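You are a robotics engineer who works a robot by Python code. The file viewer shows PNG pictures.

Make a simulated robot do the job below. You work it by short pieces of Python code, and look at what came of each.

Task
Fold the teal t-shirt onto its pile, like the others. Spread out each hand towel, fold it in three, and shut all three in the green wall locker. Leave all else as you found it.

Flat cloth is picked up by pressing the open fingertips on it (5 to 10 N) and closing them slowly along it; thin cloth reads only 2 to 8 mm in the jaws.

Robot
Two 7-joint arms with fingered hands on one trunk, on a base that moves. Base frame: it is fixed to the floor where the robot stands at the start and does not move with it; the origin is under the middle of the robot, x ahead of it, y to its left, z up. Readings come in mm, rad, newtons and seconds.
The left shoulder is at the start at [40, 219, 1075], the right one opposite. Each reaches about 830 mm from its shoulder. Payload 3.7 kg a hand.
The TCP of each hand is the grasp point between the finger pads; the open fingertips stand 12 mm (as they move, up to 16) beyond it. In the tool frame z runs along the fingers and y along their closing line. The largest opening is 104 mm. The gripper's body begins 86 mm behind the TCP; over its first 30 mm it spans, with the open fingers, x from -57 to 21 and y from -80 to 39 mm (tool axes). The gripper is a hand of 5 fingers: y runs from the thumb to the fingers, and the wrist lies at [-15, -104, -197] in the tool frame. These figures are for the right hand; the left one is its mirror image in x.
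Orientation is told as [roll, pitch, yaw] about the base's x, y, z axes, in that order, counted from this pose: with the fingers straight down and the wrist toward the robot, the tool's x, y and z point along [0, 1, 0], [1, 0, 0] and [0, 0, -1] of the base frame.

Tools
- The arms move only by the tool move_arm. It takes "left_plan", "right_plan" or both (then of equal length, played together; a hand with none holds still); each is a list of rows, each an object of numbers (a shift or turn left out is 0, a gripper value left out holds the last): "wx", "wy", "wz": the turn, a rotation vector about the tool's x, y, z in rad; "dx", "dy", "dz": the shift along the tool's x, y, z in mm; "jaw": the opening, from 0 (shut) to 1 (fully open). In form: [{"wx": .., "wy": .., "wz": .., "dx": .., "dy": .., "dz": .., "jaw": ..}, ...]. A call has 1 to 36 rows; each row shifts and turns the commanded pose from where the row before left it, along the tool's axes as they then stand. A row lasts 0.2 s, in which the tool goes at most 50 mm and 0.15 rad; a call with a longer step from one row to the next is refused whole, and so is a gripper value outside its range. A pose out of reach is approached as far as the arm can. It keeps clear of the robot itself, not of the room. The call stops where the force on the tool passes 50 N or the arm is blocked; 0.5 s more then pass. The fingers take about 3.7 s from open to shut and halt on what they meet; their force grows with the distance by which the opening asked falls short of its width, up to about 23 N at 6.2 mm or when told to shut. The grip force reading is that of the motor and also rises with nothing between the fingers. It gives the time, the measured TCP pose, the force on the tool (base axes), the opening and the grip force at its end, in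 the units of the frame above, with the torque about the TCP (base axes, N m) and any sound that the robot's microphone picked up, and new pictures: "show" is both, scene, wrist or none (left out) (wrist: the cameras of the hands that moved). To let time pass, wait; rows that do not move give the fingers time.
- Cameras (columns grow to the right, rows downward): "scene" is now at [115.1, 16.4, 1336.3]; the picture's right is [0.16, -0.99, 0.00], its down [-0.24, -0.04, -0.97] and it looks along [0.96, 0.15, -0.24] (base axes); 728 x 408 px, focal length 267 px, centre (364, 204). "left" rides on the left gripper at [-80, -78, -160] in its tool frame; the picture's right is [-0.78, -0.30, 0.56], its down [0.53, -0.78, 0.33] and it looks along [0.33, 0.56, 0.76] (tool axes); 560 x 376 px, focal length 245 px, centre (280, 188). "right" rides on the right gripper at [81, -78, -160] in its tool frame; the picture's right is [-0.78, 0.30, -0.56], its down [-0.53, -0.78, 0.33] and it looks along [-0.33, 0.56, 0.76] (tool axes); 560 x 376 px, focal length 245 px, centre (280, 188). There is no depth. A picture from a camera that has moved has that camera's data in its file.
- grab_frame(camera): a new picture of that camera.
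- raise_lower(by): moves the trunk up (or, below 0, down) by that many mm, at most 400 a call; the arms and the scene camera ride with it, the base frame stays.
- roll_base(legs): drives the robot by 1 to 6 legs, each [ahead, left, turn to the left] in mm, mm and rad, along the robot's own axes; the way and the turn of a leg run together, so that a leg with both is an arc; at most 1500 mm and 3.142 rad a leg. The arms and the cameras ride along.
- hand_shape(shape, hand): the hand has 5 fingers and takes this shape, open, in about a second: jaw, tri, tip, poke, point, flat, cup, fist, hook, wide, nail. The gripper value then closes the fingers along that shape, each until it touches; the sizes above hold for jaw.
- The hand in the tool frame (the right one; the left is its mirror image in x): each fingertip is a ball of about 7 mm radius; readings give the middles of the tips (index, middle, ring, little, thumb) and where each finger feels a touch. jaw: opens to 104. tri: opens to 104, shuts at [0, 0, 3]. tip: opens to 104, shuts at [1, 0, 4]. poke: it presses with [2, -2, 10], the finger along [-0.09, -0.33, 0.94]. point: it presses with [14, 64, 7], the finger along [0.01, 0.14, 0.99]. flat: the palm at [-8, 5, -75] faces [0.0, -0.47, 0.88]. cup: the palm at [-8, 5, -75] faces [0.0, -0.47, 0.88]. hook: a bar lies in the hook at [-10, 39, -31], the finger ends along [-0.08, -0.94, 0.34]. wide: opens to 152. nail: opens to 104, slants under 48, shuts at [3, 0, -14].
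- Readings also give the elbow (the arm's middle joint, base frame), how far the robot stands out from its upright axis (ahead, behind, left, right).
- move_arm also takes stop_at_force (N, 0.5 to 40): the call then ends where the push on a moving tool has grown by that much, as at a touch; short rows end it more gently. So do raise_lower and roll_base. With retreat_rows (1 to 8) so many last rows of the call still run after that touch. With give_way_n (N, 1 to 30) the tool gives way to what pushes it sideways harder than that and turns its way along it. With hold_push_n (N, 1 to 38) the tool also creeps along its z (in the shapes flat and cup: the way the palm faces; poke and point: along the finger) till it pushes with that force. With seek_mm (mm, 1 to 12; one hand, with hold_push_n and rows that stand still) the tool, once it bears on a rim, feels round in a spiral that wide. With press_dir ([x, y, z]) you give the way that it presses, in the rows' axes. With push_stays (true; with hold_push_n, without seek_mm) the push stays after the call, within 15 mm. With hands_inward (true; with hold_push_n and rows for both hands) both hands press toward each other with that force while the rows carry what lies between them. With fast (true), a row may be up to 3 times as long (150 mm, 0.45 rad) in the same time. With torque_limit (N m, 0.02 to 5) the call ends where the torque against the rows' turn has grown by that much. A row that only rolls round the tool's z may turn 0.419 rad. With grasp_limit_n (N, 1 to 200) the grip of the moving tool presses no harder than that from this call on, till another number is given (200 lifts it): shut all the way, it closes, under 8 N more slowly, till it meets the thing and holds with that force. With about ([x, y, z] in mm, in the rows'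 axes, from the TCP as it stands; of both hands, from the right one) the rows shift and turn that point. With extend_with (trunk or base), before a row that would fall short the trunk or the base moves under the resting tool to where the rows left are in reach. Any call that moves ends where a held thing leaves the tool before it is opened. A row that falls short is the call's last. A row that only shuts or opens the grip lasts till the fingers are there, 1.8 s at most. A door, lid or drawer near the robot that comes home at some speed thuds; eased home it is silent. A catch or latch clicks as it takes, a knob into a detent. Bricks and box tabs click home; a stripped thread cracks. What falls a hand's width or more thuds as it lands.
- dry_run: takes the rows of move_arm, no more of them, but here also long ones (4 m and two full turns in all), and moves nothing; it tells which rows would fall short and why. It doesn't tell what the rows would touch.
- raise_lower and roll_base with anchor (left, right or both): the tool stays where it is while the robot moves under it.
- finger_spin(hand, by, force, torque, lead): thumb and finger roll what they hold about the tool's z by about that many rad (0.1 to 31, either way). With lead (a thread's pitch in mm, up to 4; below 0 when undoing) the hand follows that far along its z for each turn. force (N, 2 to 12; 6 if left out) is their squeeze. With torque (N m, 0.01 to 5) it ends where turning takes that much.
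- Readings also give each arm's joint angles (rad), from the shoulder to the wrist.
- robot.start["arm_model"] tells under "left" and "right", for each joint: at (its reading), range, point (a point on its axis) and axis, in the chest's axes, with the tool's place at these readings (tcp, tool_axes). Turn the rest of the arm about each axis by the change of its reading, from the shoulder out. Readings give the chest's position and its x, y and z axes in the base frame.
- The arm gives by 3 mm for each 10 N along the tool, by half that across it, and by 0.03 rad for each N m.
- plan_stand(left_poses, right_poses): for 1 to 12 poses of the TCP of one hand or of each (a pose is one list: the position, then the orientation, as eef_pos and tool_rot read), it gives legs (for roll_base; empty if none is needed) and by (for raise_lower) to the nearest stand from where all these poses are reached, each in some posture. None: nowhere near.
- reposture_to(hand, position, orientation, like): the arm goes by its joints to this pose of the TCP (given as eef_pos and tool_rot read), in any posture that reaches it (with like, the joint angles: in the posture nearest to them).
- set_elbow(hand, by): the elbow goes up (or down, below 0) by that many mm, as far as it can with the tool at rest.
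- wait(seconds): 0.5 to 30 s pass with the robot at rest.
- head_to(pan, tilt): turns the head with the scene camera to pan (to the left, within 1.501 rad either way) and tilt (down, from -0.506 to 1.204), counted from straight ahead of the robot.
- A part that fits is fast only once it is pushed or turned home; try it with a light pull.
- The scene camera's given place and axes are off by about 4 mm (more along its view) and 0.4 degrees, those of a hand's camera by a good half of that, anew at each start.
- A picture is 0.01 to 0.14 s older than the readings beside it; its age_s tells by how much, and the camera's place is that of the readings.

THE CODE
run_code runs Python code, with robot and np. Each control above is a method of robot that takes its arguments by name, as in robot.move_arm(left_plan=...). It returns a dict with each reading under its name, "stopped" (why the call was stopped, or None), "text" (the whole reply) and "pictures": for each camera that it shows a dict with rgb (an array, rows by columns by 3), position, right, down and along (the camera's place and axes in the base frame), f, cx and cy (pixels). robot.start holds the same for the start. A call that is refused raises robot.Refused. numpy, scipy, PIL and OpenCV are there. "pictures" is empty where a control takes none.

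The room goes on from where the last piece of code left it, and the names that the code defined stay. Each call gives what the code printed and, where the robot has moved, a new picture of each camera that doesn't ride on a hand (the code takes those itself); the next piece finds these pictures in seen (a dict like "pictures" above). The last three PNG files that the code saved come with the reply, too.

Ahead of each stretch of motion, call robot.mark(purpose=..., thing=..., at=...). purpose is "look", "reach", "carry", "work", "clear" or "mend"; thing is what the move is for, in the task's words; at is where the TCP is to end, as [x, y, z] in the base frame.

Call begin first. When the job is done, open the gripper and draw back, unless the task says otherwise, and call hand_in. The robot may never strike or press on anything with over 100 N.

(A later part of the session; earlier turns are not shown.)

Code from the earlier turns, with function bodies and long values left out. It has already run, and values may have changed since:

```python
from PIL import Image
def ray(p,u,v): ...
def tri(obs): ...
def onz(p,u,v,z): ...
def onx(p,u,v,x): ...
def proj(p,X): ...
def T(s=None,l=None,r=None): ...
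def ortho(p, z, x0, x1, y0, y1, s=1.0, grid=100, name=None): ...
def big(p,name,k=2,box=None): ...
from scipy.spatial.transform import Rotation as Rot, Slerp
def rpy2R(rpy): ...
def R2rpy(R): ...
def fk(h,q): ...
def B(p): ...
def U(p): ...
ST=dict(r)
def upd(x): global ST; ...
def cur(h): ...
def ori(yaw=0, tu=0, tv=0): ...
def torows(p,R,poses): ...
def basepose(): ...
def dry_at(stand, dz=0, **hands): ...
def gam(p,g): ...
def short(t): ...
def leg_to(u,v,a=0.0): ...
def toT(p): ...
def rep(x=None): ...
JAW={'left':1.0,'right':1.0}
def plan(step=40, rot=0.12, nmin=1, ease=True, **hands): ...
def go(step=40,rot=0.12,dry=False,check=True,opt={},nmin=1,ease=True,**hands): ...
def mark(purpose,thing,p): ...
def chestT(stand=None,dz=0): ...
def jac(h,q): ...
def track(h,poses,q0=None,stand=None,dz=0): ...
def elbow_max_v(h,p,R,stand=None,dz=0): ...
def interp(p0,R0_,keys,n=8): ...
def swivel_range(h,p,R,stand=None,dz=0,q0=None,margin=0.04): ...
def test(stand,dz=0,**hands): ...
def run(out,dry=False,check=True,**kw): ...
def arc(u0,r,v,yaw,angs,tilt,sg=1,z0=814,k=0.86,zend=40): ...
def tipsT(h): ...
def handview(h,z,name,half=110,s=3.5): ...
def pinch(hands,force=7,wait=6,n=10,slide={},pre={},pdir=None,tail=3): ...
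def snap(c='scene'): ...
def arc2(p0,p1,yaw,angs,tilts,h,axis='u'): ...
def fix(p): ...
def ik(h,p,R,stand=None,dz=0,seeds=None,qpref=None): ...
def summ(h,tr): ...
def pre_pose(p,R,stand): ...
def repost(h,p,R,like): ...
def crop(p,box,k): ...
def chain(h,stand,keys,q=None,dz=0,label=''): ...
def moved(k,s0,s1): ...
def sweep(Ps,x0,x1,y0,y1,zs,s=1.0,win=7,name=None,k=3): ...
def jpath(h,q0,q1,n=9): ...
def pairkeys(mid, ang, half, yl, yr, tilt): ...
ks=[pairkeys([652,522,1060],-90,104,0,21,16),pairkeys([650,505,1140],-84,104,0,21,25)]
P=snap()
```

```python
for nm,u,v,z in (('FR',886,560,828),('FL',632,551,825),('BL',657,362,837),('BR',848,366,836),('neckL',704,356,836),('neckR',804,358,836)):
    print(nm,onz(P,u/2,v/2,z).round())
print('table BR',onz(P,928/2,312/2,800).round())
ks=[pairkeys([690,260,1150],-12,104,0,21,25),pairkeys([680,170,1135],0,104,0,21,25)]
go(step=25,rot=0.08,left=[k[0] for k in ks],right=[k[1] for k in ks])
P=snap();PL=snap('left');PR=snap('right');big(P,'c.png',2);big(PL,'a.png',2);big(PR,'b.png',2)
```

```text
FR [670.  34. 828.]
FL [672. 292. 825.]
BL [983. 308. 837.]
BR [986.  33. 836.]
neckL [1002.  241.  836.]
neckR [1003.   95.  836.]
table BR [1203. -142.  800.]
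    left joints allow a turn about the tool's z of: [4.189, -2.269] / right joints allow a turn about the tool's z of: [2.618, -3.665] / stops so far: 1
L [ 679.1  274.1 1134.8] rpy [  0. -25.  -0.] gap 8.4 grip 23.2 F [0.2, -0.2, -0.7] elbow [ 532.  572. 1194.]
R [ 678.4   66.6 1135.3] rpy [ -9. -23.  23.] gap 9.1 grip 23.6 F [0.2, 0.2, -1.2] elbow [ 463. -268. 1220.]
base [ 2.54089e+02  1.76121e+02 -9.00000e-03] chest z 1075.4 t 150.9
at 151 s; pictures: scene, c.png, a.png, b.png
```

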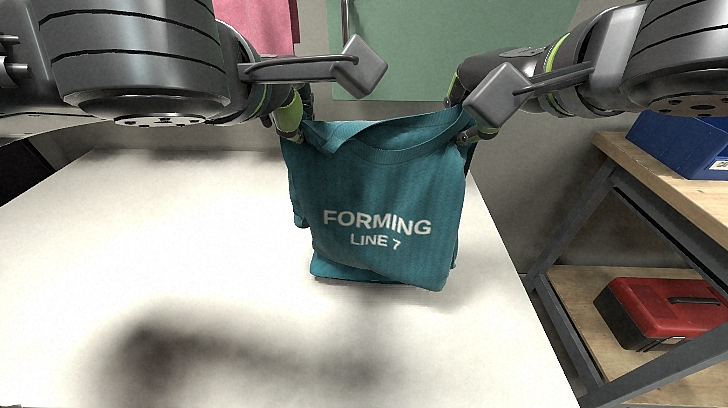

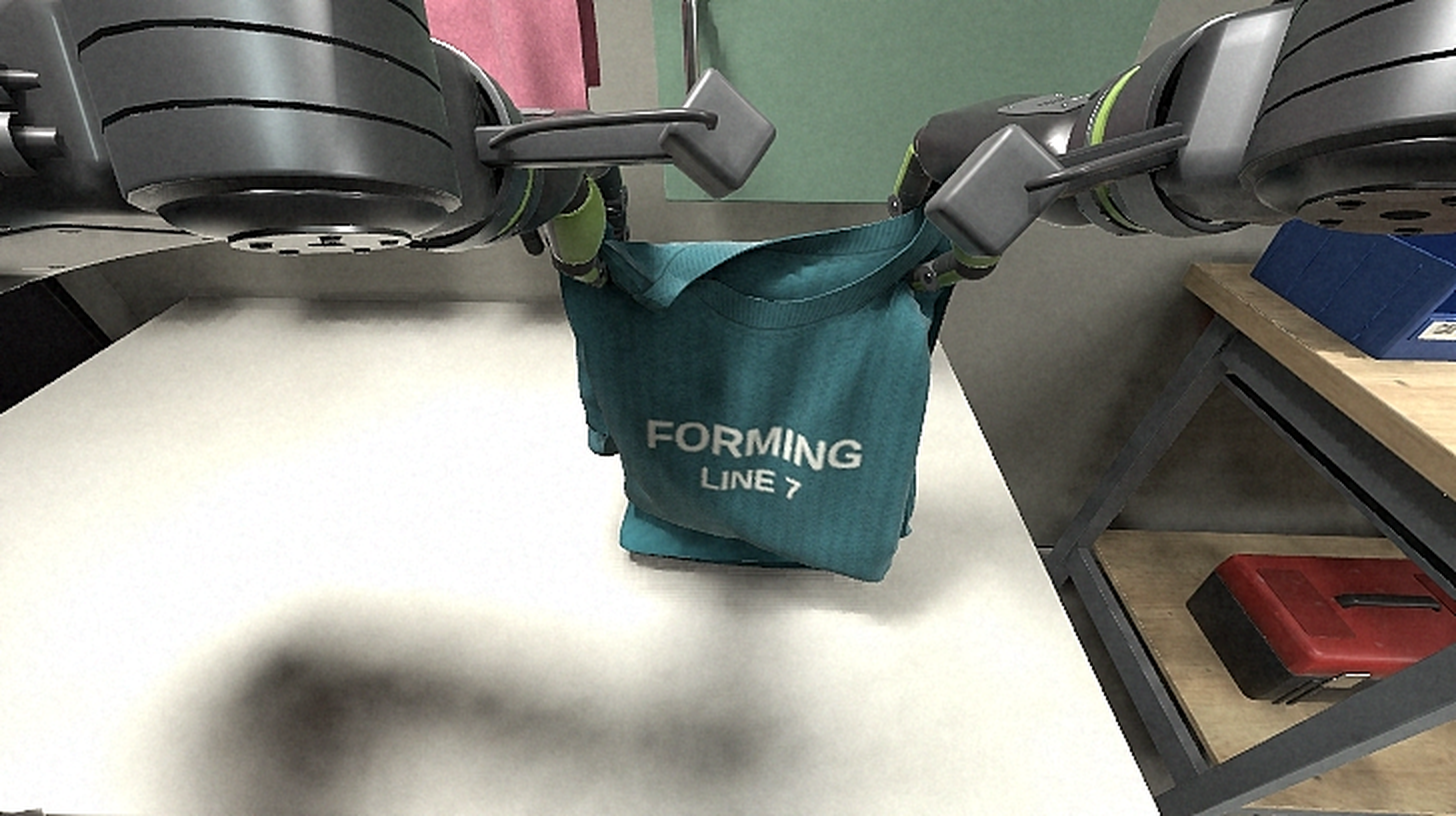

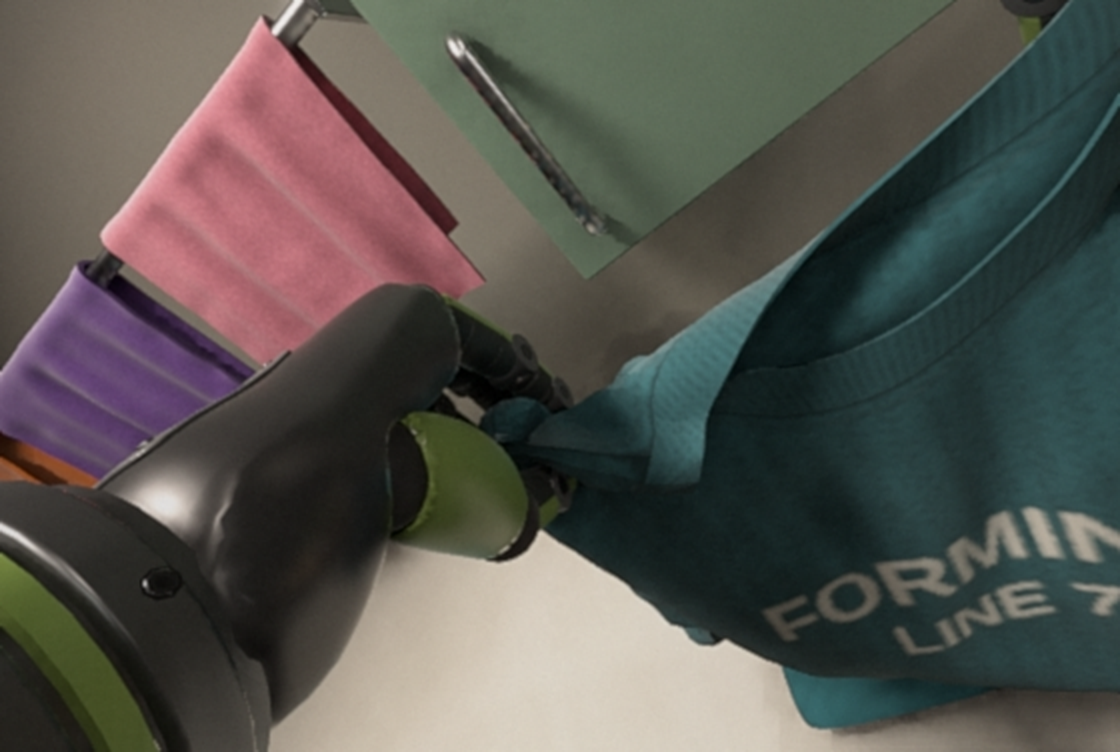

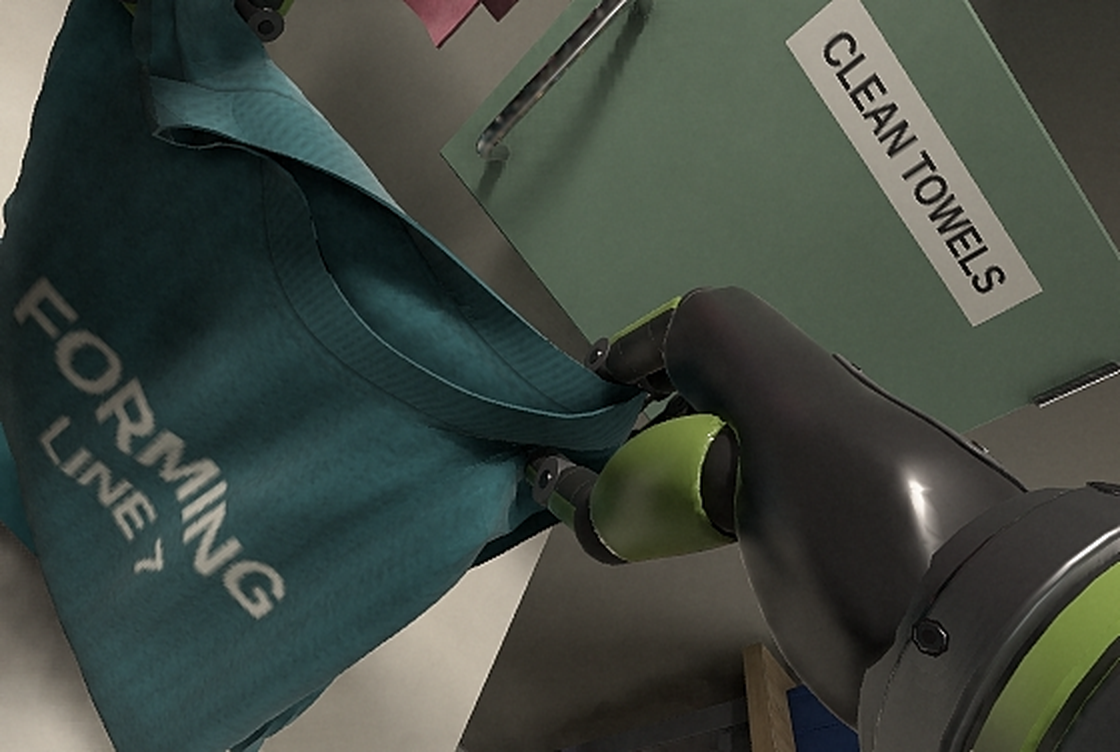

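```python
for nm,u,v in (('bot right',882,582),('bot mid',740,543),('bot left',627,505),('tab',592,452),('side right',912,535)):
    print(nm,[onx(P,u/2,v/2,x).round() for x in (650,680,720)])
print('tab',tri([(P,590/2,450/2),(PL,708/2,645/2)]),'bot left',tri([(P,627/2,505/2),(PL,815/2,678/2)]))
print('F',tri([(P,648/2,421/2),(PL,763/2,612/2),(PR,45/2,280/2)]),'G',tri([(P,861/2,462/2),(PR,268/2,618/2)]),'7',tri([(P,790/2,499/2),(PR,137/2,573/2)]))
Image.fromarray(crop(P,(270,95,490,305),5)).save('a.png')
```

```text
bot right [array([650.,  38., 819.]), array([680.,  24., 770.]), array([720.,   4., 705.])]
bot mid [array([650., 179., 877.]), array([680., 179., 834.]), array([720., 179., 777.])]
bot left [array([650., 278., 928.]), array([680., 288., 890.]), array([720., 302., 840.])]
tab [array([650., 297., 993.]), array([680., 310., 961.]), array([720., 326., 920.])]
side right [array([650.,  26., 898.]), array([680.,  11., 857.]), array([720., -10., 802.])]
tab (array([689.9, 313.1, 953. ]), [2.0, 2.0]) bot left (array([678.5, 280.4, 891.9]), [6.9, 6.9])
F (array([ 658.2,  253. , 1019.5]), [1.5, 2.4, 2.0]) G (array([639.7,  88.3, 999.8]), [1.2, 1.2]) 7 (array([634.6, 139.2, 960.3]), [1.0, 1.0])
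at 151 s; pictures: a.png
```

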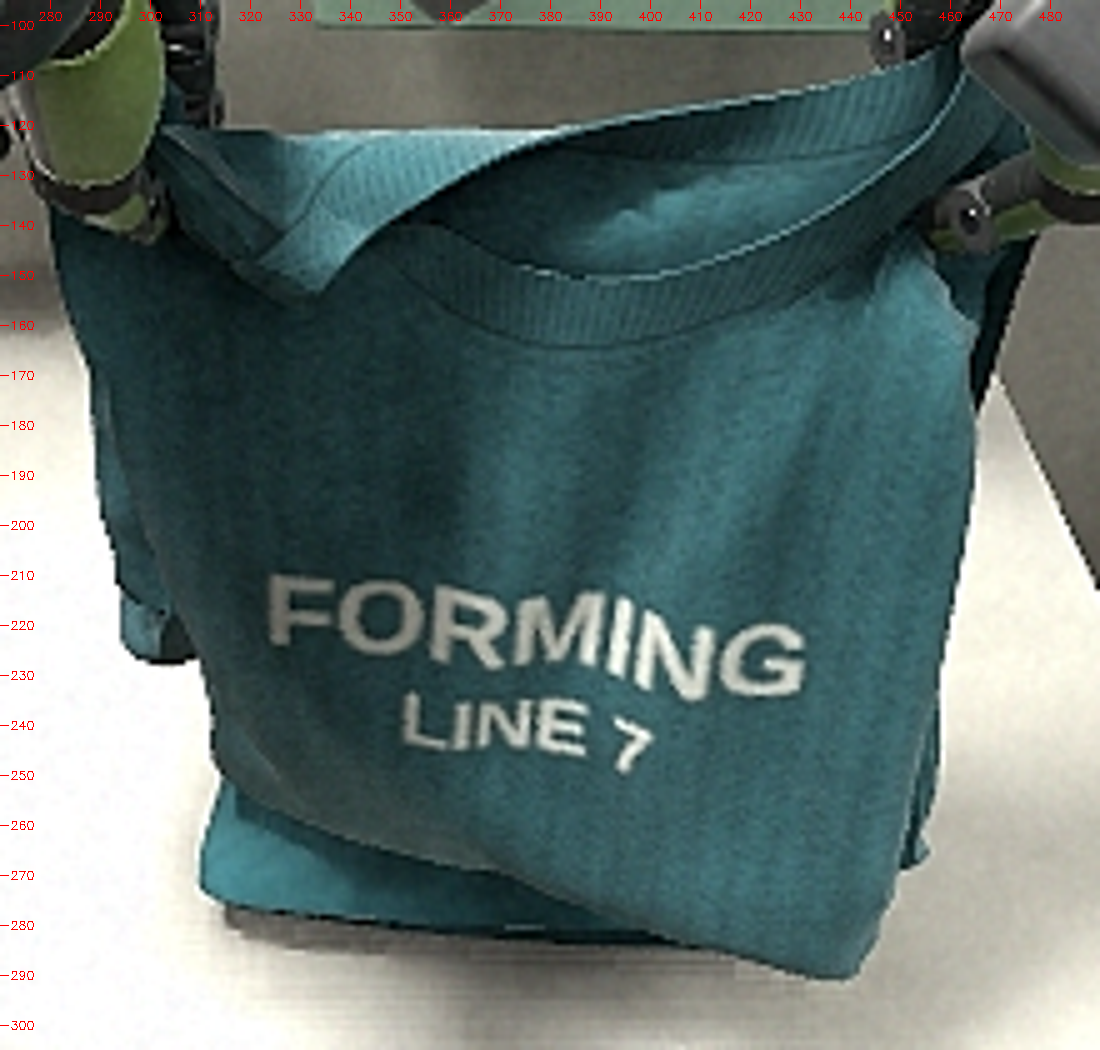

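```python
ks=[pairkeys([697,168,1100],11,104,0,21,25),pairkeys([745,168,1045],10,104,0,21,25),pairkeys([835,169,960],4,104,0,21,20),pairkeys([895,170,900],0,104,0,21,12),pairkeys([922,170,868],0,104,0,21,6)]
o=plan(20,0.08,left=[k[0] for k in ks],right=[k[1] for k in ks])
for h in o:
    tr=track(h,o[h]);summ(h,tr);print([t[1][5].round().tolist() for t in tr[::5]],tr[-1][1][5].round())
run(o)
P=snap();PL=snap('left');PR=snap('right');big(P,'c.png',2);big(PL,'a.png',2);big(PR,'b.png',2)
```

```text
left err 0.002 margins [0.96 0.81 0.94 0.23 1.75 0.02 1.29] q_end [ 1.56  0.41 -1.63  1.28  0.94 -1.07  1.07] elbow end [ 596.  501. 1072.] max v 566.0 min z 1072.0
[[500.0, 283.0, 1264.0], [530.0, 253.0, 1196.0], [609.0, 266.0, 1141.0], [696.0, 281.0, 1096.0], [789.0, 289.0, 1057.0]] [ 797.  289. 1053.]
   right err 0.002 margins [0.75 0.86 0.8  0.28 1.59 0.72 1.96] q_end [ 1.63  0.46 -1.76  1.23  1.27 -0.78  0.56] elbow end [ 583. -169. 1090.] max v -169.0 min z 1090.0
[[521.0, 9.0, 1269.0], [594.0, -15.0, 1201.0], [653.0, -5.0, 1146.0], [718.0, 8.0, 1099.0], [801.0, 15.0, 1058.0]] [ 809.   15. 1054.]
    left joints allow a turn about the tool's z of: [1.396, -1.396] / right joints allow a turn about the tool's z of: [1.571, -1.047] / stops so far: 1
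L [922.7 274.2 870.3] rpy [-0. -6.  0.] gap 8.0 grip 22.3 F [-0.7, -0.5, 1.4] elbow [ 595.  499. 1102.]
R [922.1  66.3 869.7] rpy [-2. -6. 21.] gap 8.6 grip 22.7 F [-0.1, -0.1, 0.3] elbow [ 581. -171. 1090.]
base [ 2.54089e+02  1.76121e+02 -9.00000e-03] chest z 1075.6 t 156.1
at 156 s; pictures: scene, c.png, a.png, b.png
```

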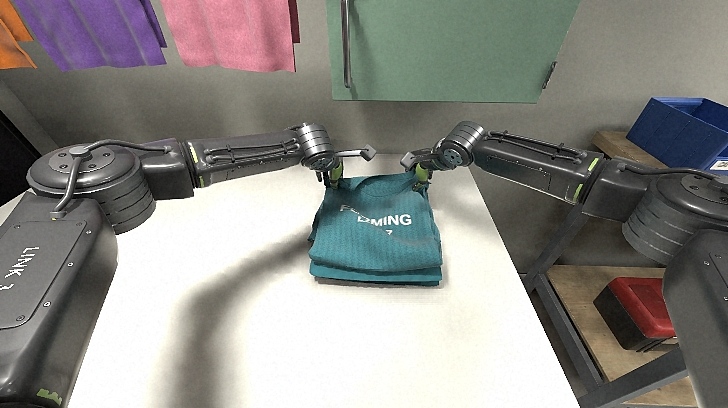

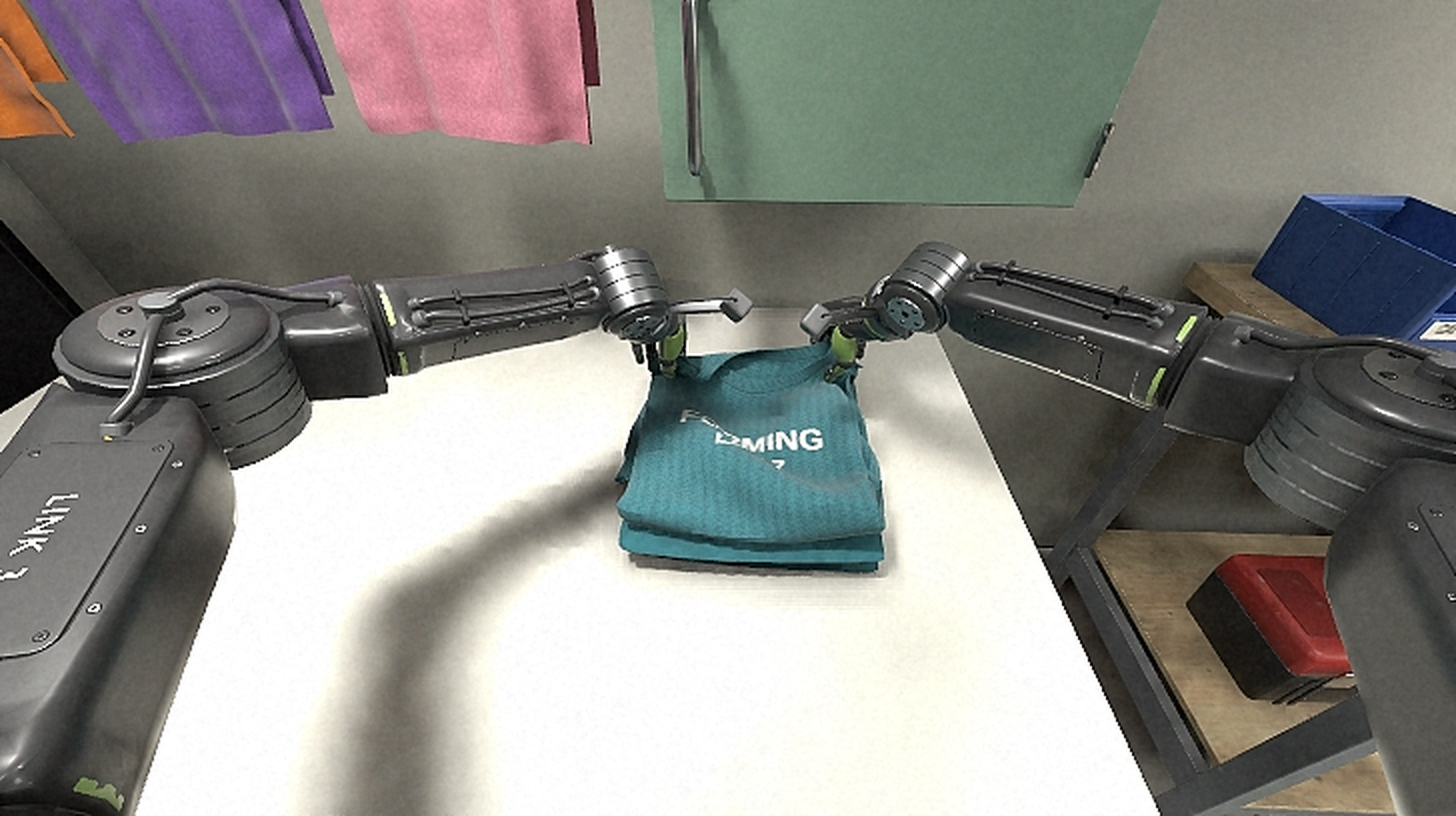

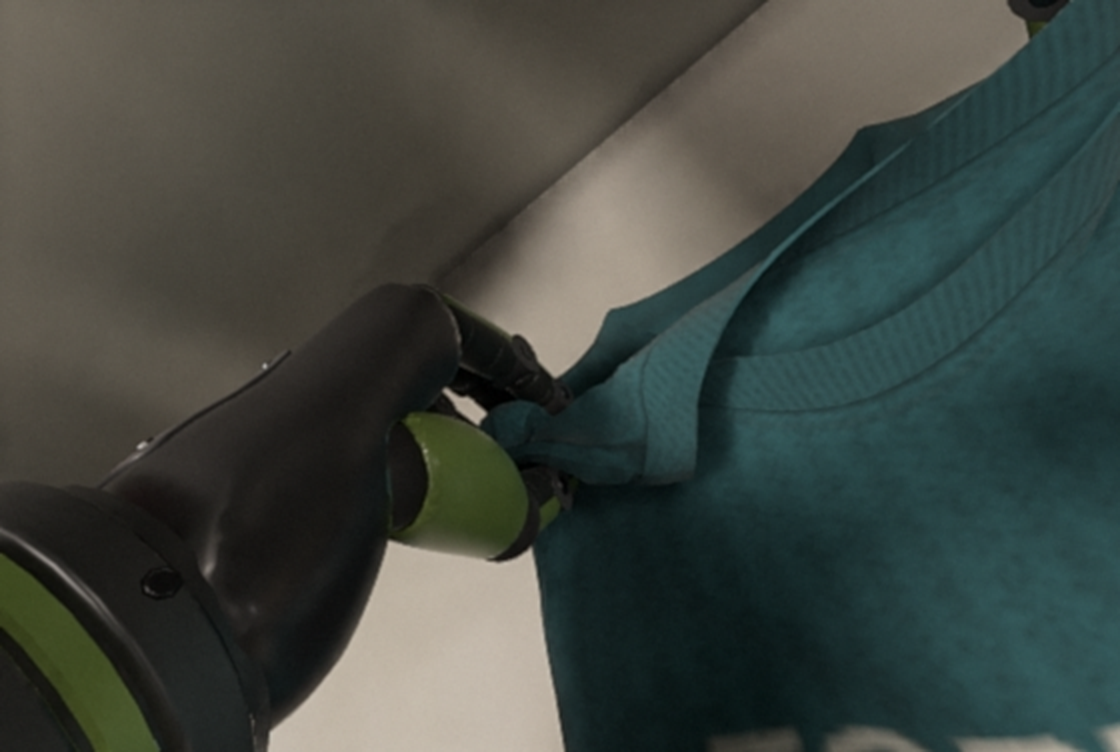

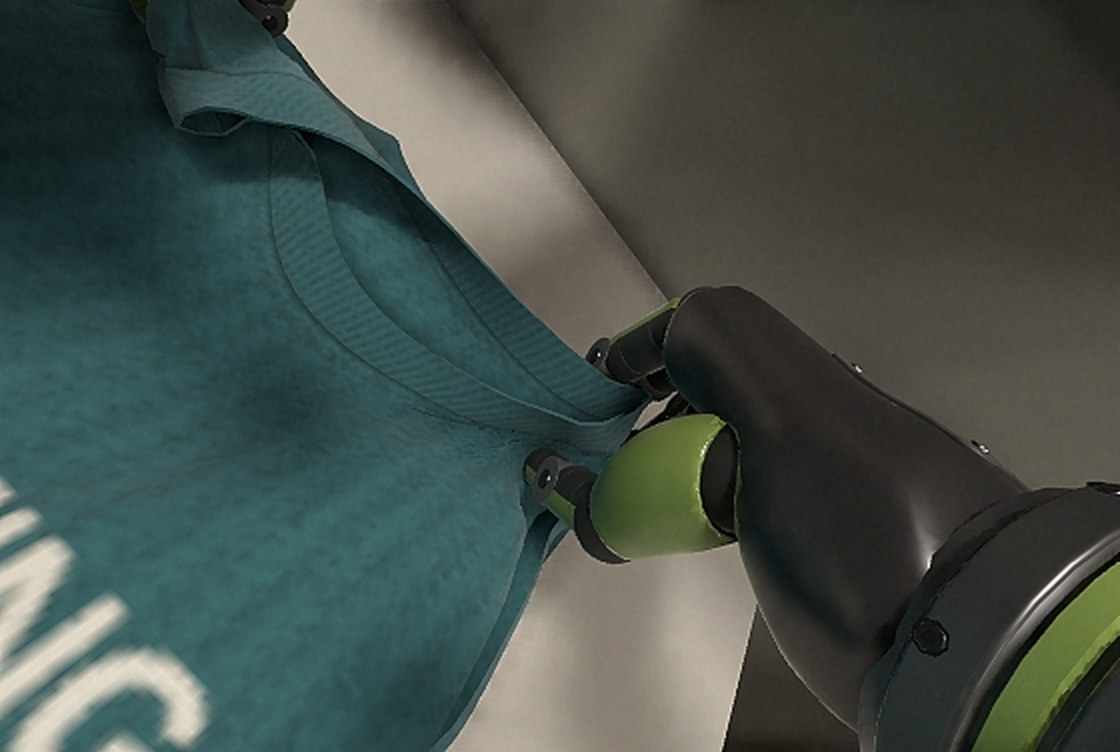

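```python
k=pairkeys([926,170,862],0,104,0,21,0)
go(step=10,left=[k[0]],right=[k[1]])
mark('clear','teal t-shirt',[900,274,930])
n=12
rows=[dict(jaw=0.0)]*4+[dict(jaw=0.6*(i+1)/n,dy=30/n) for i in range(n)]+[dict(jaw=0.6)]
rep(robot.move_arm(left_plan=rows,right_plan=rows,hold_push_n=3));JAW['left']=JAW['right']=0.6
P=snap();PL=snap('left');PR=snap('right');Image.fromarray(crop(P,(280,140,480,300),5)).save('c.png');big(PL,'a.png',2);big(PR,'b.png',2)
```

```text
left joints allow a turn about the tool's z of: [1.222, -1.047] / right joints allow a turn about the tool's z of: [1.396, -0.698] / stops so far: 1
L [925.5 274.4 862.3] rpy [-0.  0.  0.] gap 8.2 grip 22.7 F [-0.9, -0.5, 2.5] elbow [ 600.  483. 1098.]
R [926.8  65.9 862.5] rpy [-0. -0. 21.] gap 8.6 grip 22.5 F [-0.1, 0.3, 1.4] elbow [ 590. -150. 1085.]
base [ 2.54089e+02  1.76121e+02 -9.00000e-03] chest z 1075.6 t 157.1
    left joints allow a turn about the tool's z of: [0.873, -0.873] / right joints allow a turn about the tool's z of: [1.047, -0.524] / stops so far: 1
L [955.6 273.8 862.5] rpy [-0.  0.  0.] gap 68.2 grip 0.1 F [0.7, 0.3, 3.5] elbow [ 608.  455. 1089.]
R [955.   76.6 858.1] rpy [-0.  0. 21.] gap 64.8 grip 0.0 F [0.3, -0.9, 3.4] elbow [ 601. -111. 1075.]
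base [ 2.54089e+02  1.76121e+02 -9.00000e-03] chest z 1075.6 t 161.1
at 162 s; pictures: scene, c.png, a.png, b.png
```

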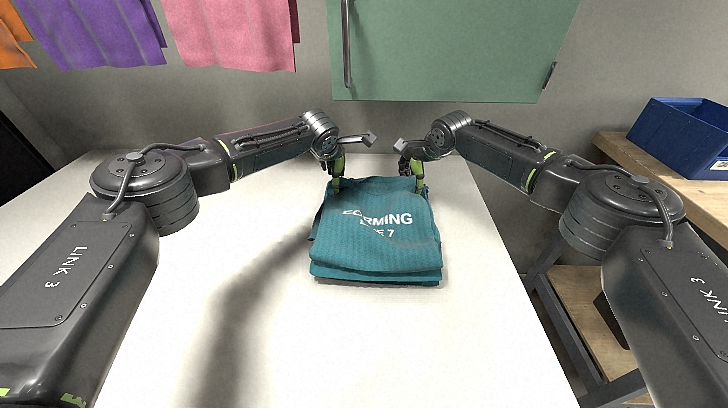

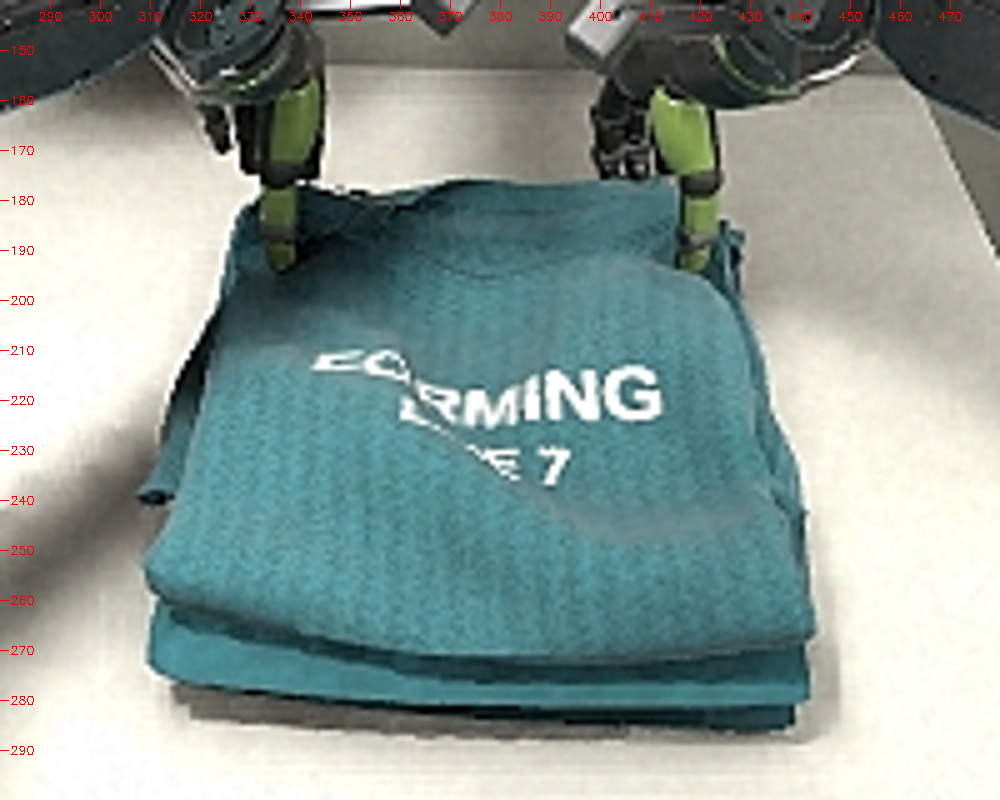

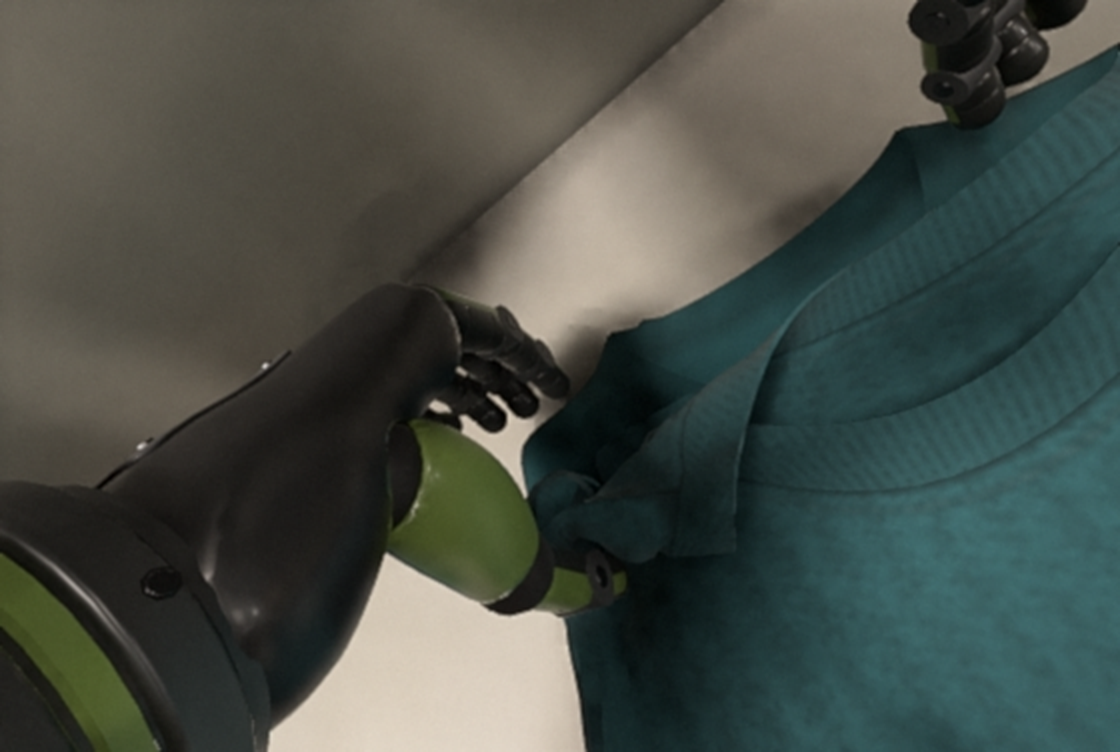

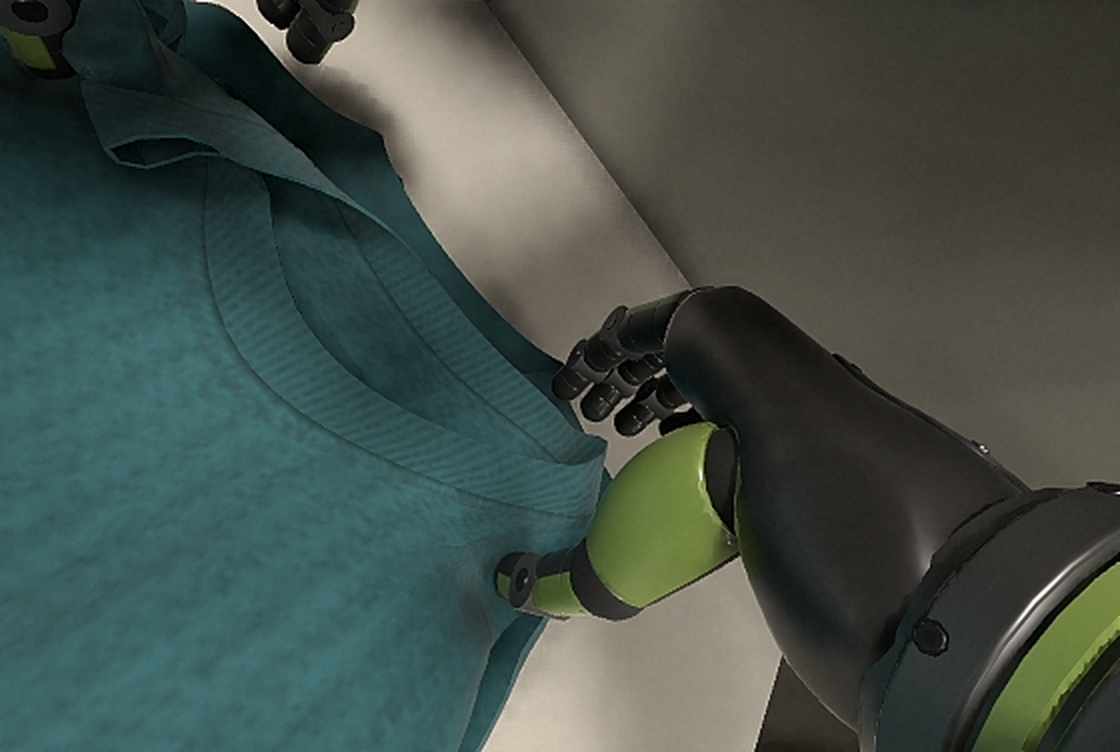

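```python
print('neck L',tri([(PL,735/2,551/2),(PR,118/2,163/2)]))
print('seam L',tri([(PL,668/2,556/2),(PR,82/2,85/2)]))
print('neck R',tri([(PR,606/2,440/2),(P,414,176)]))
print('pile neck L',tri([(PL,608/2,333/2),(PR,382/2,132/2)]))
Z,C=sweep([PL,PR],850,1010,60,280,np.arange(825,905,1.5),s=1.5,win=7,name='a.png')
print(tipsT('left').round(),tipsT('right').round())
```

```text
neck L (array([902.6, 230. , 866.1]), [0.2, 0.2])
seam L (array([907. , 247.2, 874.1]), [1.0, 1.0])
neck R (array([983.7,  64.4, 860.2]), [2.0, 2.0])
pile neck L (array([1031.1,  249.7,  816. ]), [1.3, 1.3])
[[994. 268. 859.]
 [993. 285. 858.]
 [994. 302. 862.]
 [996. 317. 874.]
 [914. 274. 858.]] [[ 989.   96.  854.]
 [ 995.   81.  853.]
 [1001.   64.  857.]
 [1009.   52.  871.]
 [ 915.   61.  855.]]
at 162 s; pictures: a.png
```

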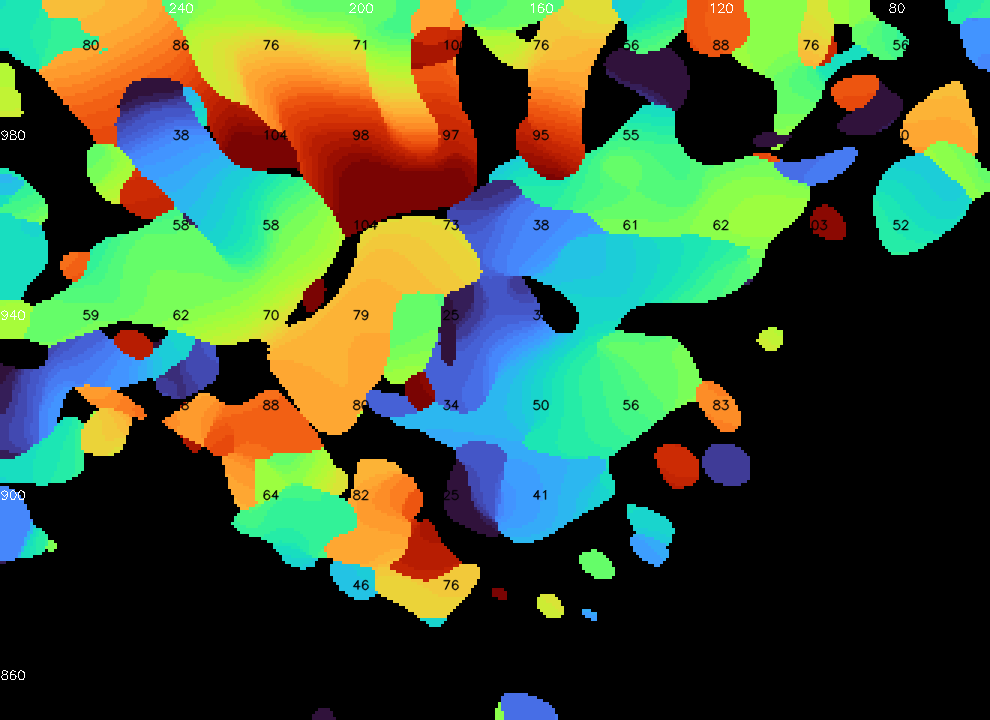

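```python
def at_tip(pt,R,off):  # TCP pose that puts the tool-frame point off at pt
    return (np.array(pt,float)-R@np.array(off,float),R)
th=ST['left_fingertips'][4];print(th)
mark('mend','teal t-shirt',[1020,245,885])
Lk=[at_tip([905,274,878],ori(0,6),th),at_tip([878,245,882],ori(0,12),th),at_tip([880,236,866],ori(0,14),th),at_tip([935,238,868],ori(0,22),th),at_tip([992,242,868],ori(0,28),th),at_tip([985,244,905],ori(0,30),th)]
Rk=[([948,74,882],ori(21,7)),([900,62,910],ori(18,12)),([870,50,925],ori(15,15)),([820,30,945],ori(10,20)),([770,10,955],ori(6,25)),([750,0,960],ori(5,28))]
o=plan(20,0.1,left=Lk,right=Rk)
for h in o:
    tr=track(h,o[h]);summ(h,tr);print([t[1][5].round().tolist() for t in tr[::2]])
run(o)
P=snap();PL=snap('left');PR=snap('right');Image.fromarray(crop(P,(280,140,480,300),5)).save('c.png');big(PL,'a.png',2);big(PR,'b.png',2)
```

```text
[0.1, -41.9, 4.2]
   left err 0.002 margins [1.27 0.58 0.72 0.86 1.66 0.99 1.61] q_end [ 1.64  0.23 -1.83  1.02  0.59 -0.77  1.4 ] elbow end [ 609.  447. 1094.] max v 491.0 min z 1073.0
[[841.0, 289.0, 1067.0], [804.0, 282.0, 1072.0], [775.0, 260.0, 1066.0], [770.0, 251.0, 1046.0], [787.0, 252.0, 1037.0], [817.0, 254.0, 1027.0], [842.0, 257.0, 1017.0], [834.0, 259.0, 1039.0]]
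   right err 0.002 margins [1.2  0.71 0.8  0.17 1.43 0.75 1.54] q_end [ 1.76  1.   -1.74  2.34  0.5  -1.25  1.46] elbow end [ 474. -302. 1108.] max v -122.0 min z 1079.0
[[853.0, 25.0, 1061.0], [813.0, 21.0, 1074.0], [766.0, 15.0, 1083.0], [724.0, 8.0, 1091.0], [681.0, 1.0, 1095.0], [637.0, -7.0, 1095.0], [595.0, -16.0, 1091.0], [571.0, -23.0, 1087.0]]
    left joints allow a turn about the tool's z of: [0.524, -1.047] / right joints allow a turn about the tool's z of: [1.571, -4.189] / stops so far: 1
L [1019.1  244.3  928. ] rpy [  0. -30.  -0.] gap 61.2 grip 0.0 F [0.3, -0.1, -0.2] elbow [ 609.  450. 1092.]
R [7.498e+02 4.000e-01 9.582e+02] rpy [ -3. -28.   5.] gap 61.2 grip 0.0 F [0.4, -0.3, 0.0] elbow [ 475. -302. 1104.]
base [ 2.54089e+02  1.76121e+02 -9.00000e-03] chest z 1075.8 t 165.8
at 166 s; pictures: scene, c.png, a.png, b.png
```

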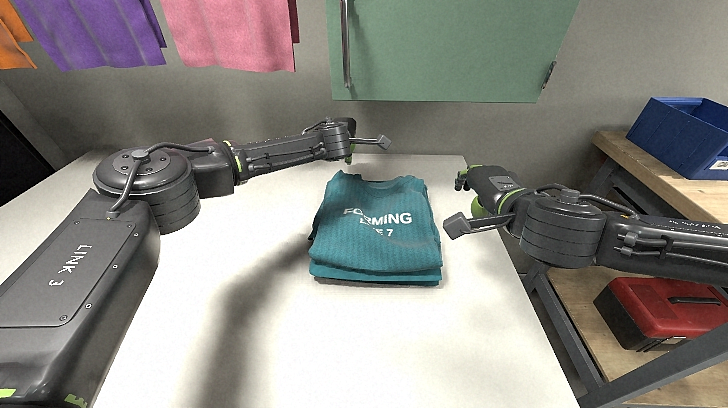

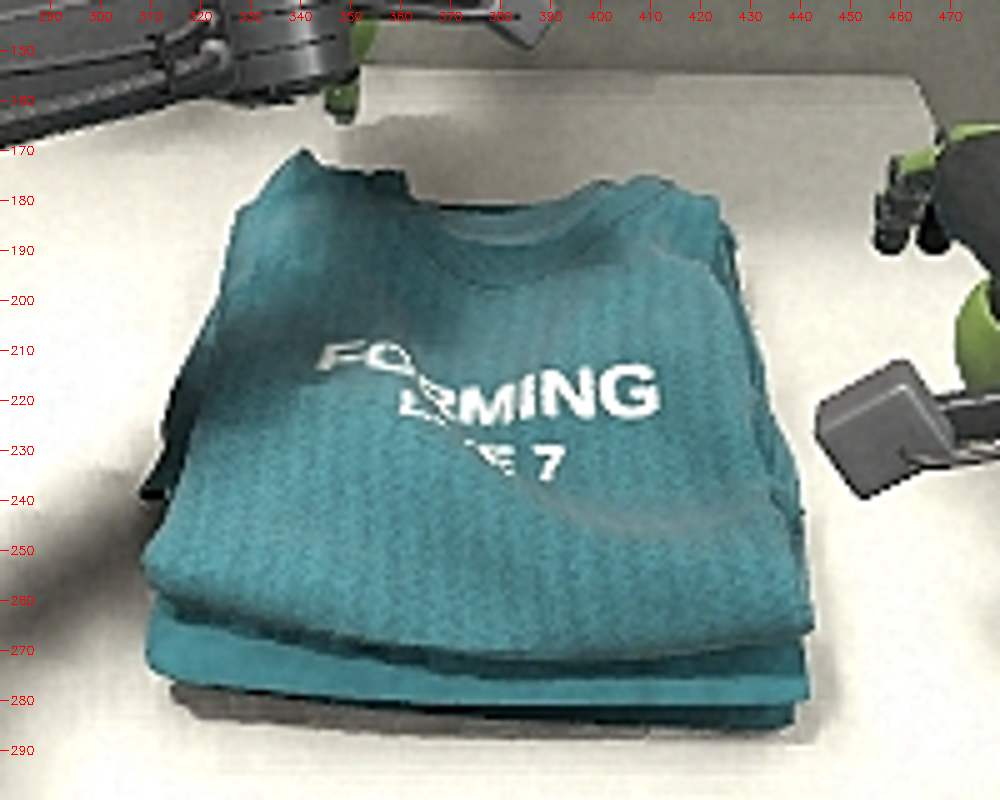

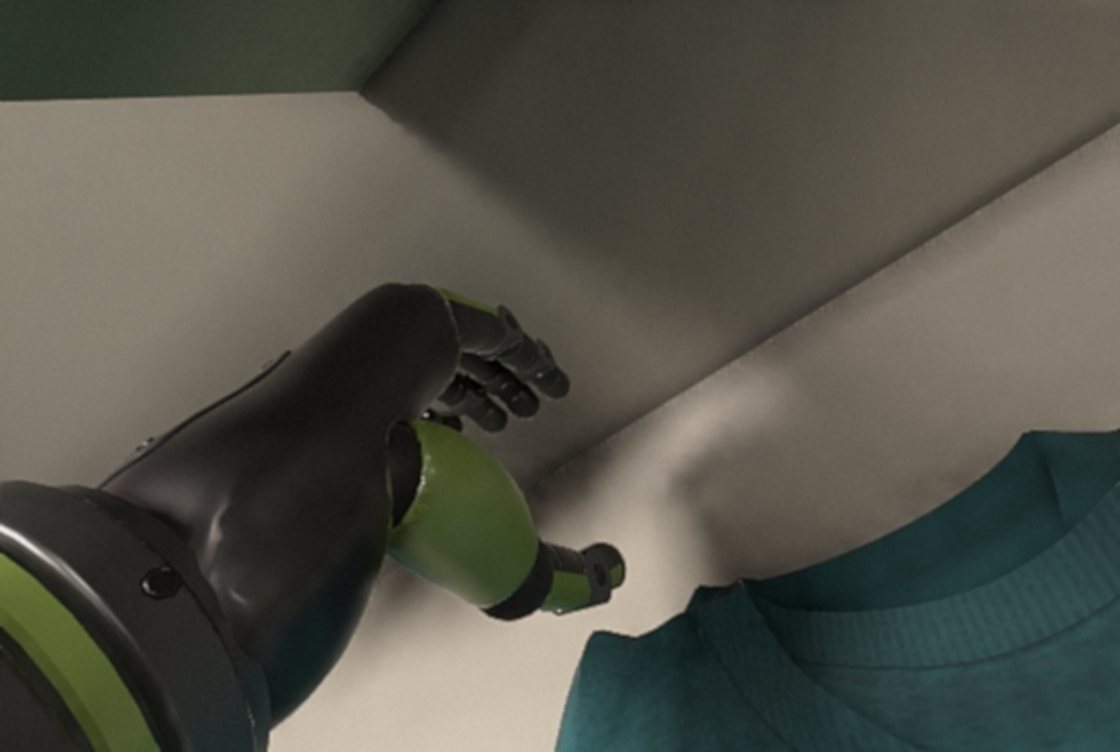

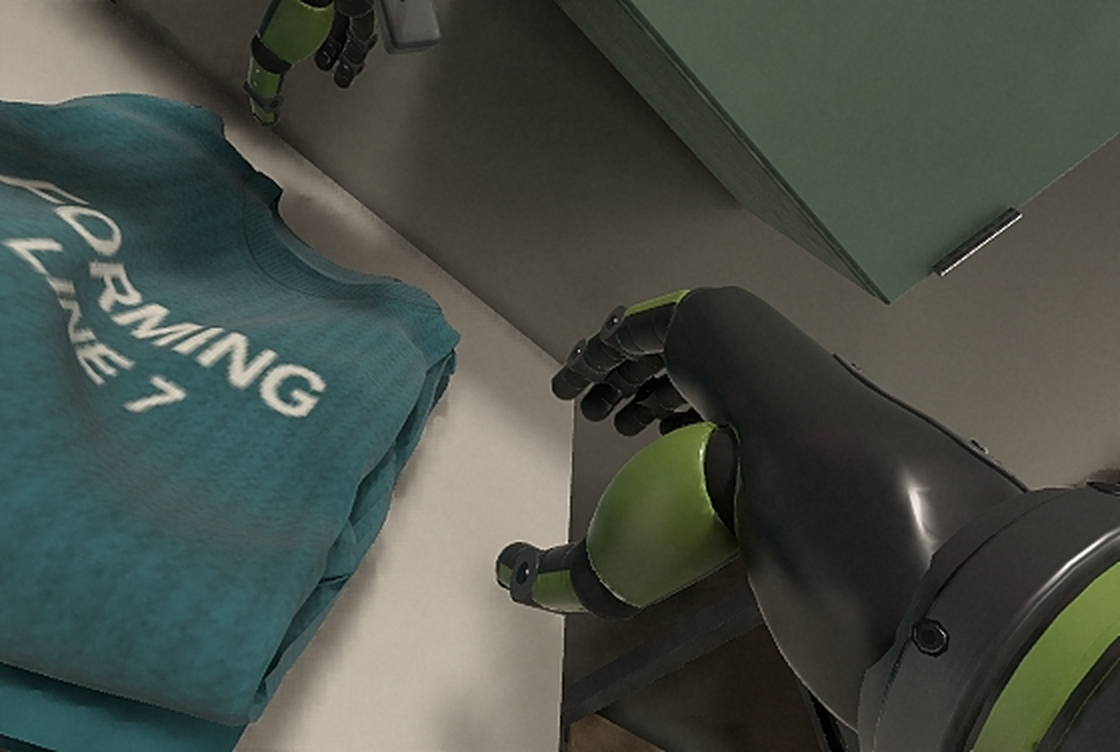

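```python
print('G',tri([(P,411,222),(PR,312/2,414/2)]),'7',tri([(P,389,236),(PR,126/2,408/2)]),'F',tri([(P,344,213.5),(PR,2/2,178/2)]),'O',tri([(P,357,212),(PR,87/2,230/2)]))
print('corner',tri([(P,442,266),(PR,256/2,722/2)]))
Z,C=sweep([P,PR],660,1010,10,330,np.arange(825,925,2),s=1.0,win=10,name='a.png')
```

```text
G (array([804.8,  86.6, 858.1]), [1.3, 1.3]) 7 (array([750.4, 139.4, 864.8]), [0.8, 0.8]) F (array([806.5, 241.6, 875.8]), [0.3, 0.3]) O (array([815.6, 212.4, 871.4]), [1.6, 1.6])
corner (array([675.2,  38.6, 866.9]), [1.7, 1.7])
at 166 s; pictures: a.png
```

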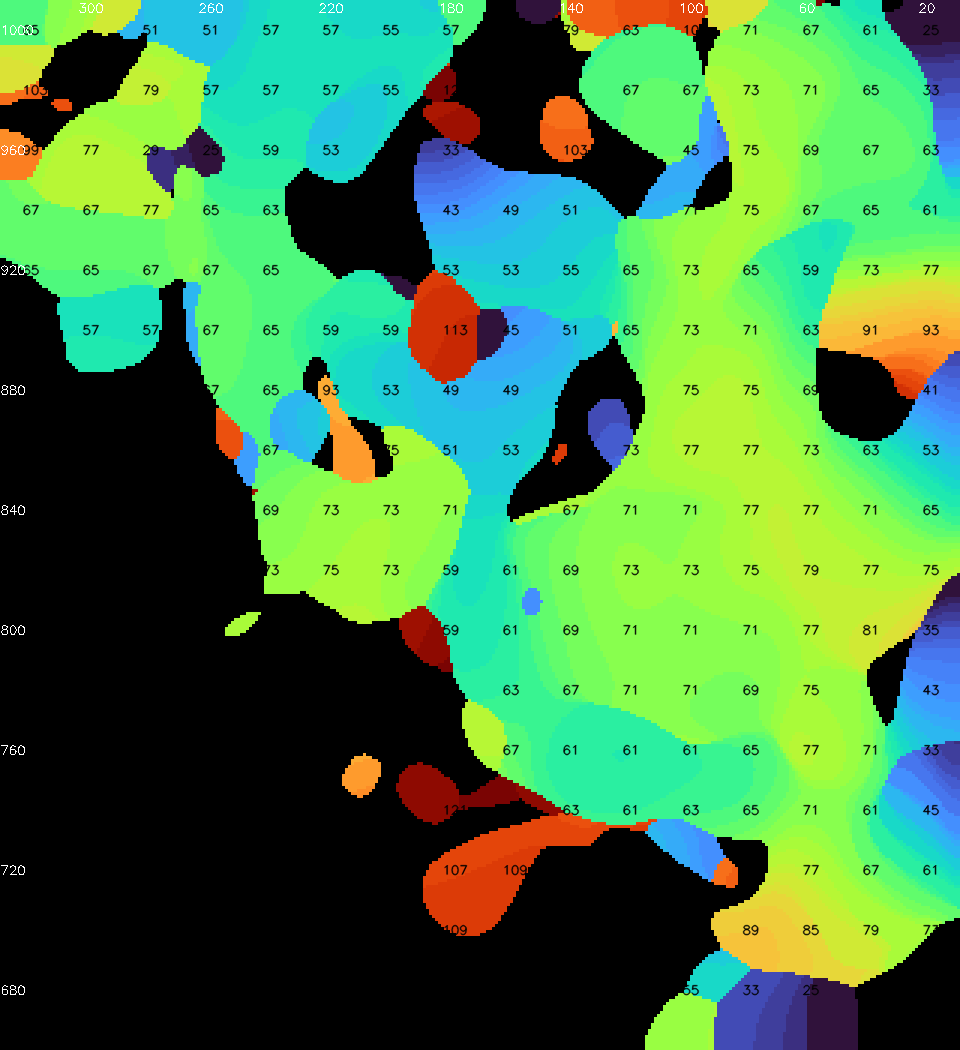

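```python
def hori(yaw,tilt): return Rot.from_euler('z',yaw,degrees=True).as_matrix()@ori(0,tilt)
PALM={'left':np.array([8,5,-75.]),'right':np.array([-8,5,-75.])}
mark('work','teal t-shirt',[745,225,820])
k=at_tip([733,262,985],hori(-70,25),PALM['left'])
go(step=40,rot=0.13,left=[([900,250,935],ori(-15,28),0.8),k+(1.0,)])
rep(robot.hand_shape(shape='flat',hand='left'));JAW['left']=1.0
print(ST['left_fingertips'],tipsT('left').round())
big(snap(),'c.png',2)
```

```text
left joints allow a turn about the tool's z of: [6.283, -2.967] / stops so far: 1
L [735.3 233.9 914.3] rpy [  0. -25. -70.] gap 103.0 grip 0.0 F [0.1, -0.4, 0.5] elbow [ 516.  578. 1215.]
R [749.9   1.2 958.6] rpy [ -3. -28.   5.] gap 61.2 grip 0.0 F [0.2, -0.1, 0.2] elbow [ 475. -302. 1105.]
base [ 2.54089e+02  1.76121e+02 -9.00000e-03] chest z 1076.3 t 168.7
    stops so far: 1
L [735.5 233.8 914.4] rpy [ -0. -25. -70.] gap 0.0 grip 0.0 F [0.0, -0.4, 0.5] elbow [ 515.  578. 1215.]
R [7.497e+02 9.000e-01 9.583e+02] rpy [ -3. -28.   5.] gap 61.2 grip 0.1 F [0.3, 0.0, -0.1] elbow [ 475. -302. 1104.]
base [ 2.54089e+02  1.76121e+02 -9.00000e-03] chest z 1076.2 t 169.7
[[-10.9, 93.2, -22.0], [10.6, 103.8, -17.8], [32.4, 93.4, -20.7], [54.3, 73.2, -33.5], [-47.3, 52.2, -44.9]] [[751. 160. 974.]
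 [775. 157. 975.]
 [792. 174. 973.]
 [804. 204. 976.]
 [701. 191. 977.]]
at 170 s; pictures: scene, c.png
```

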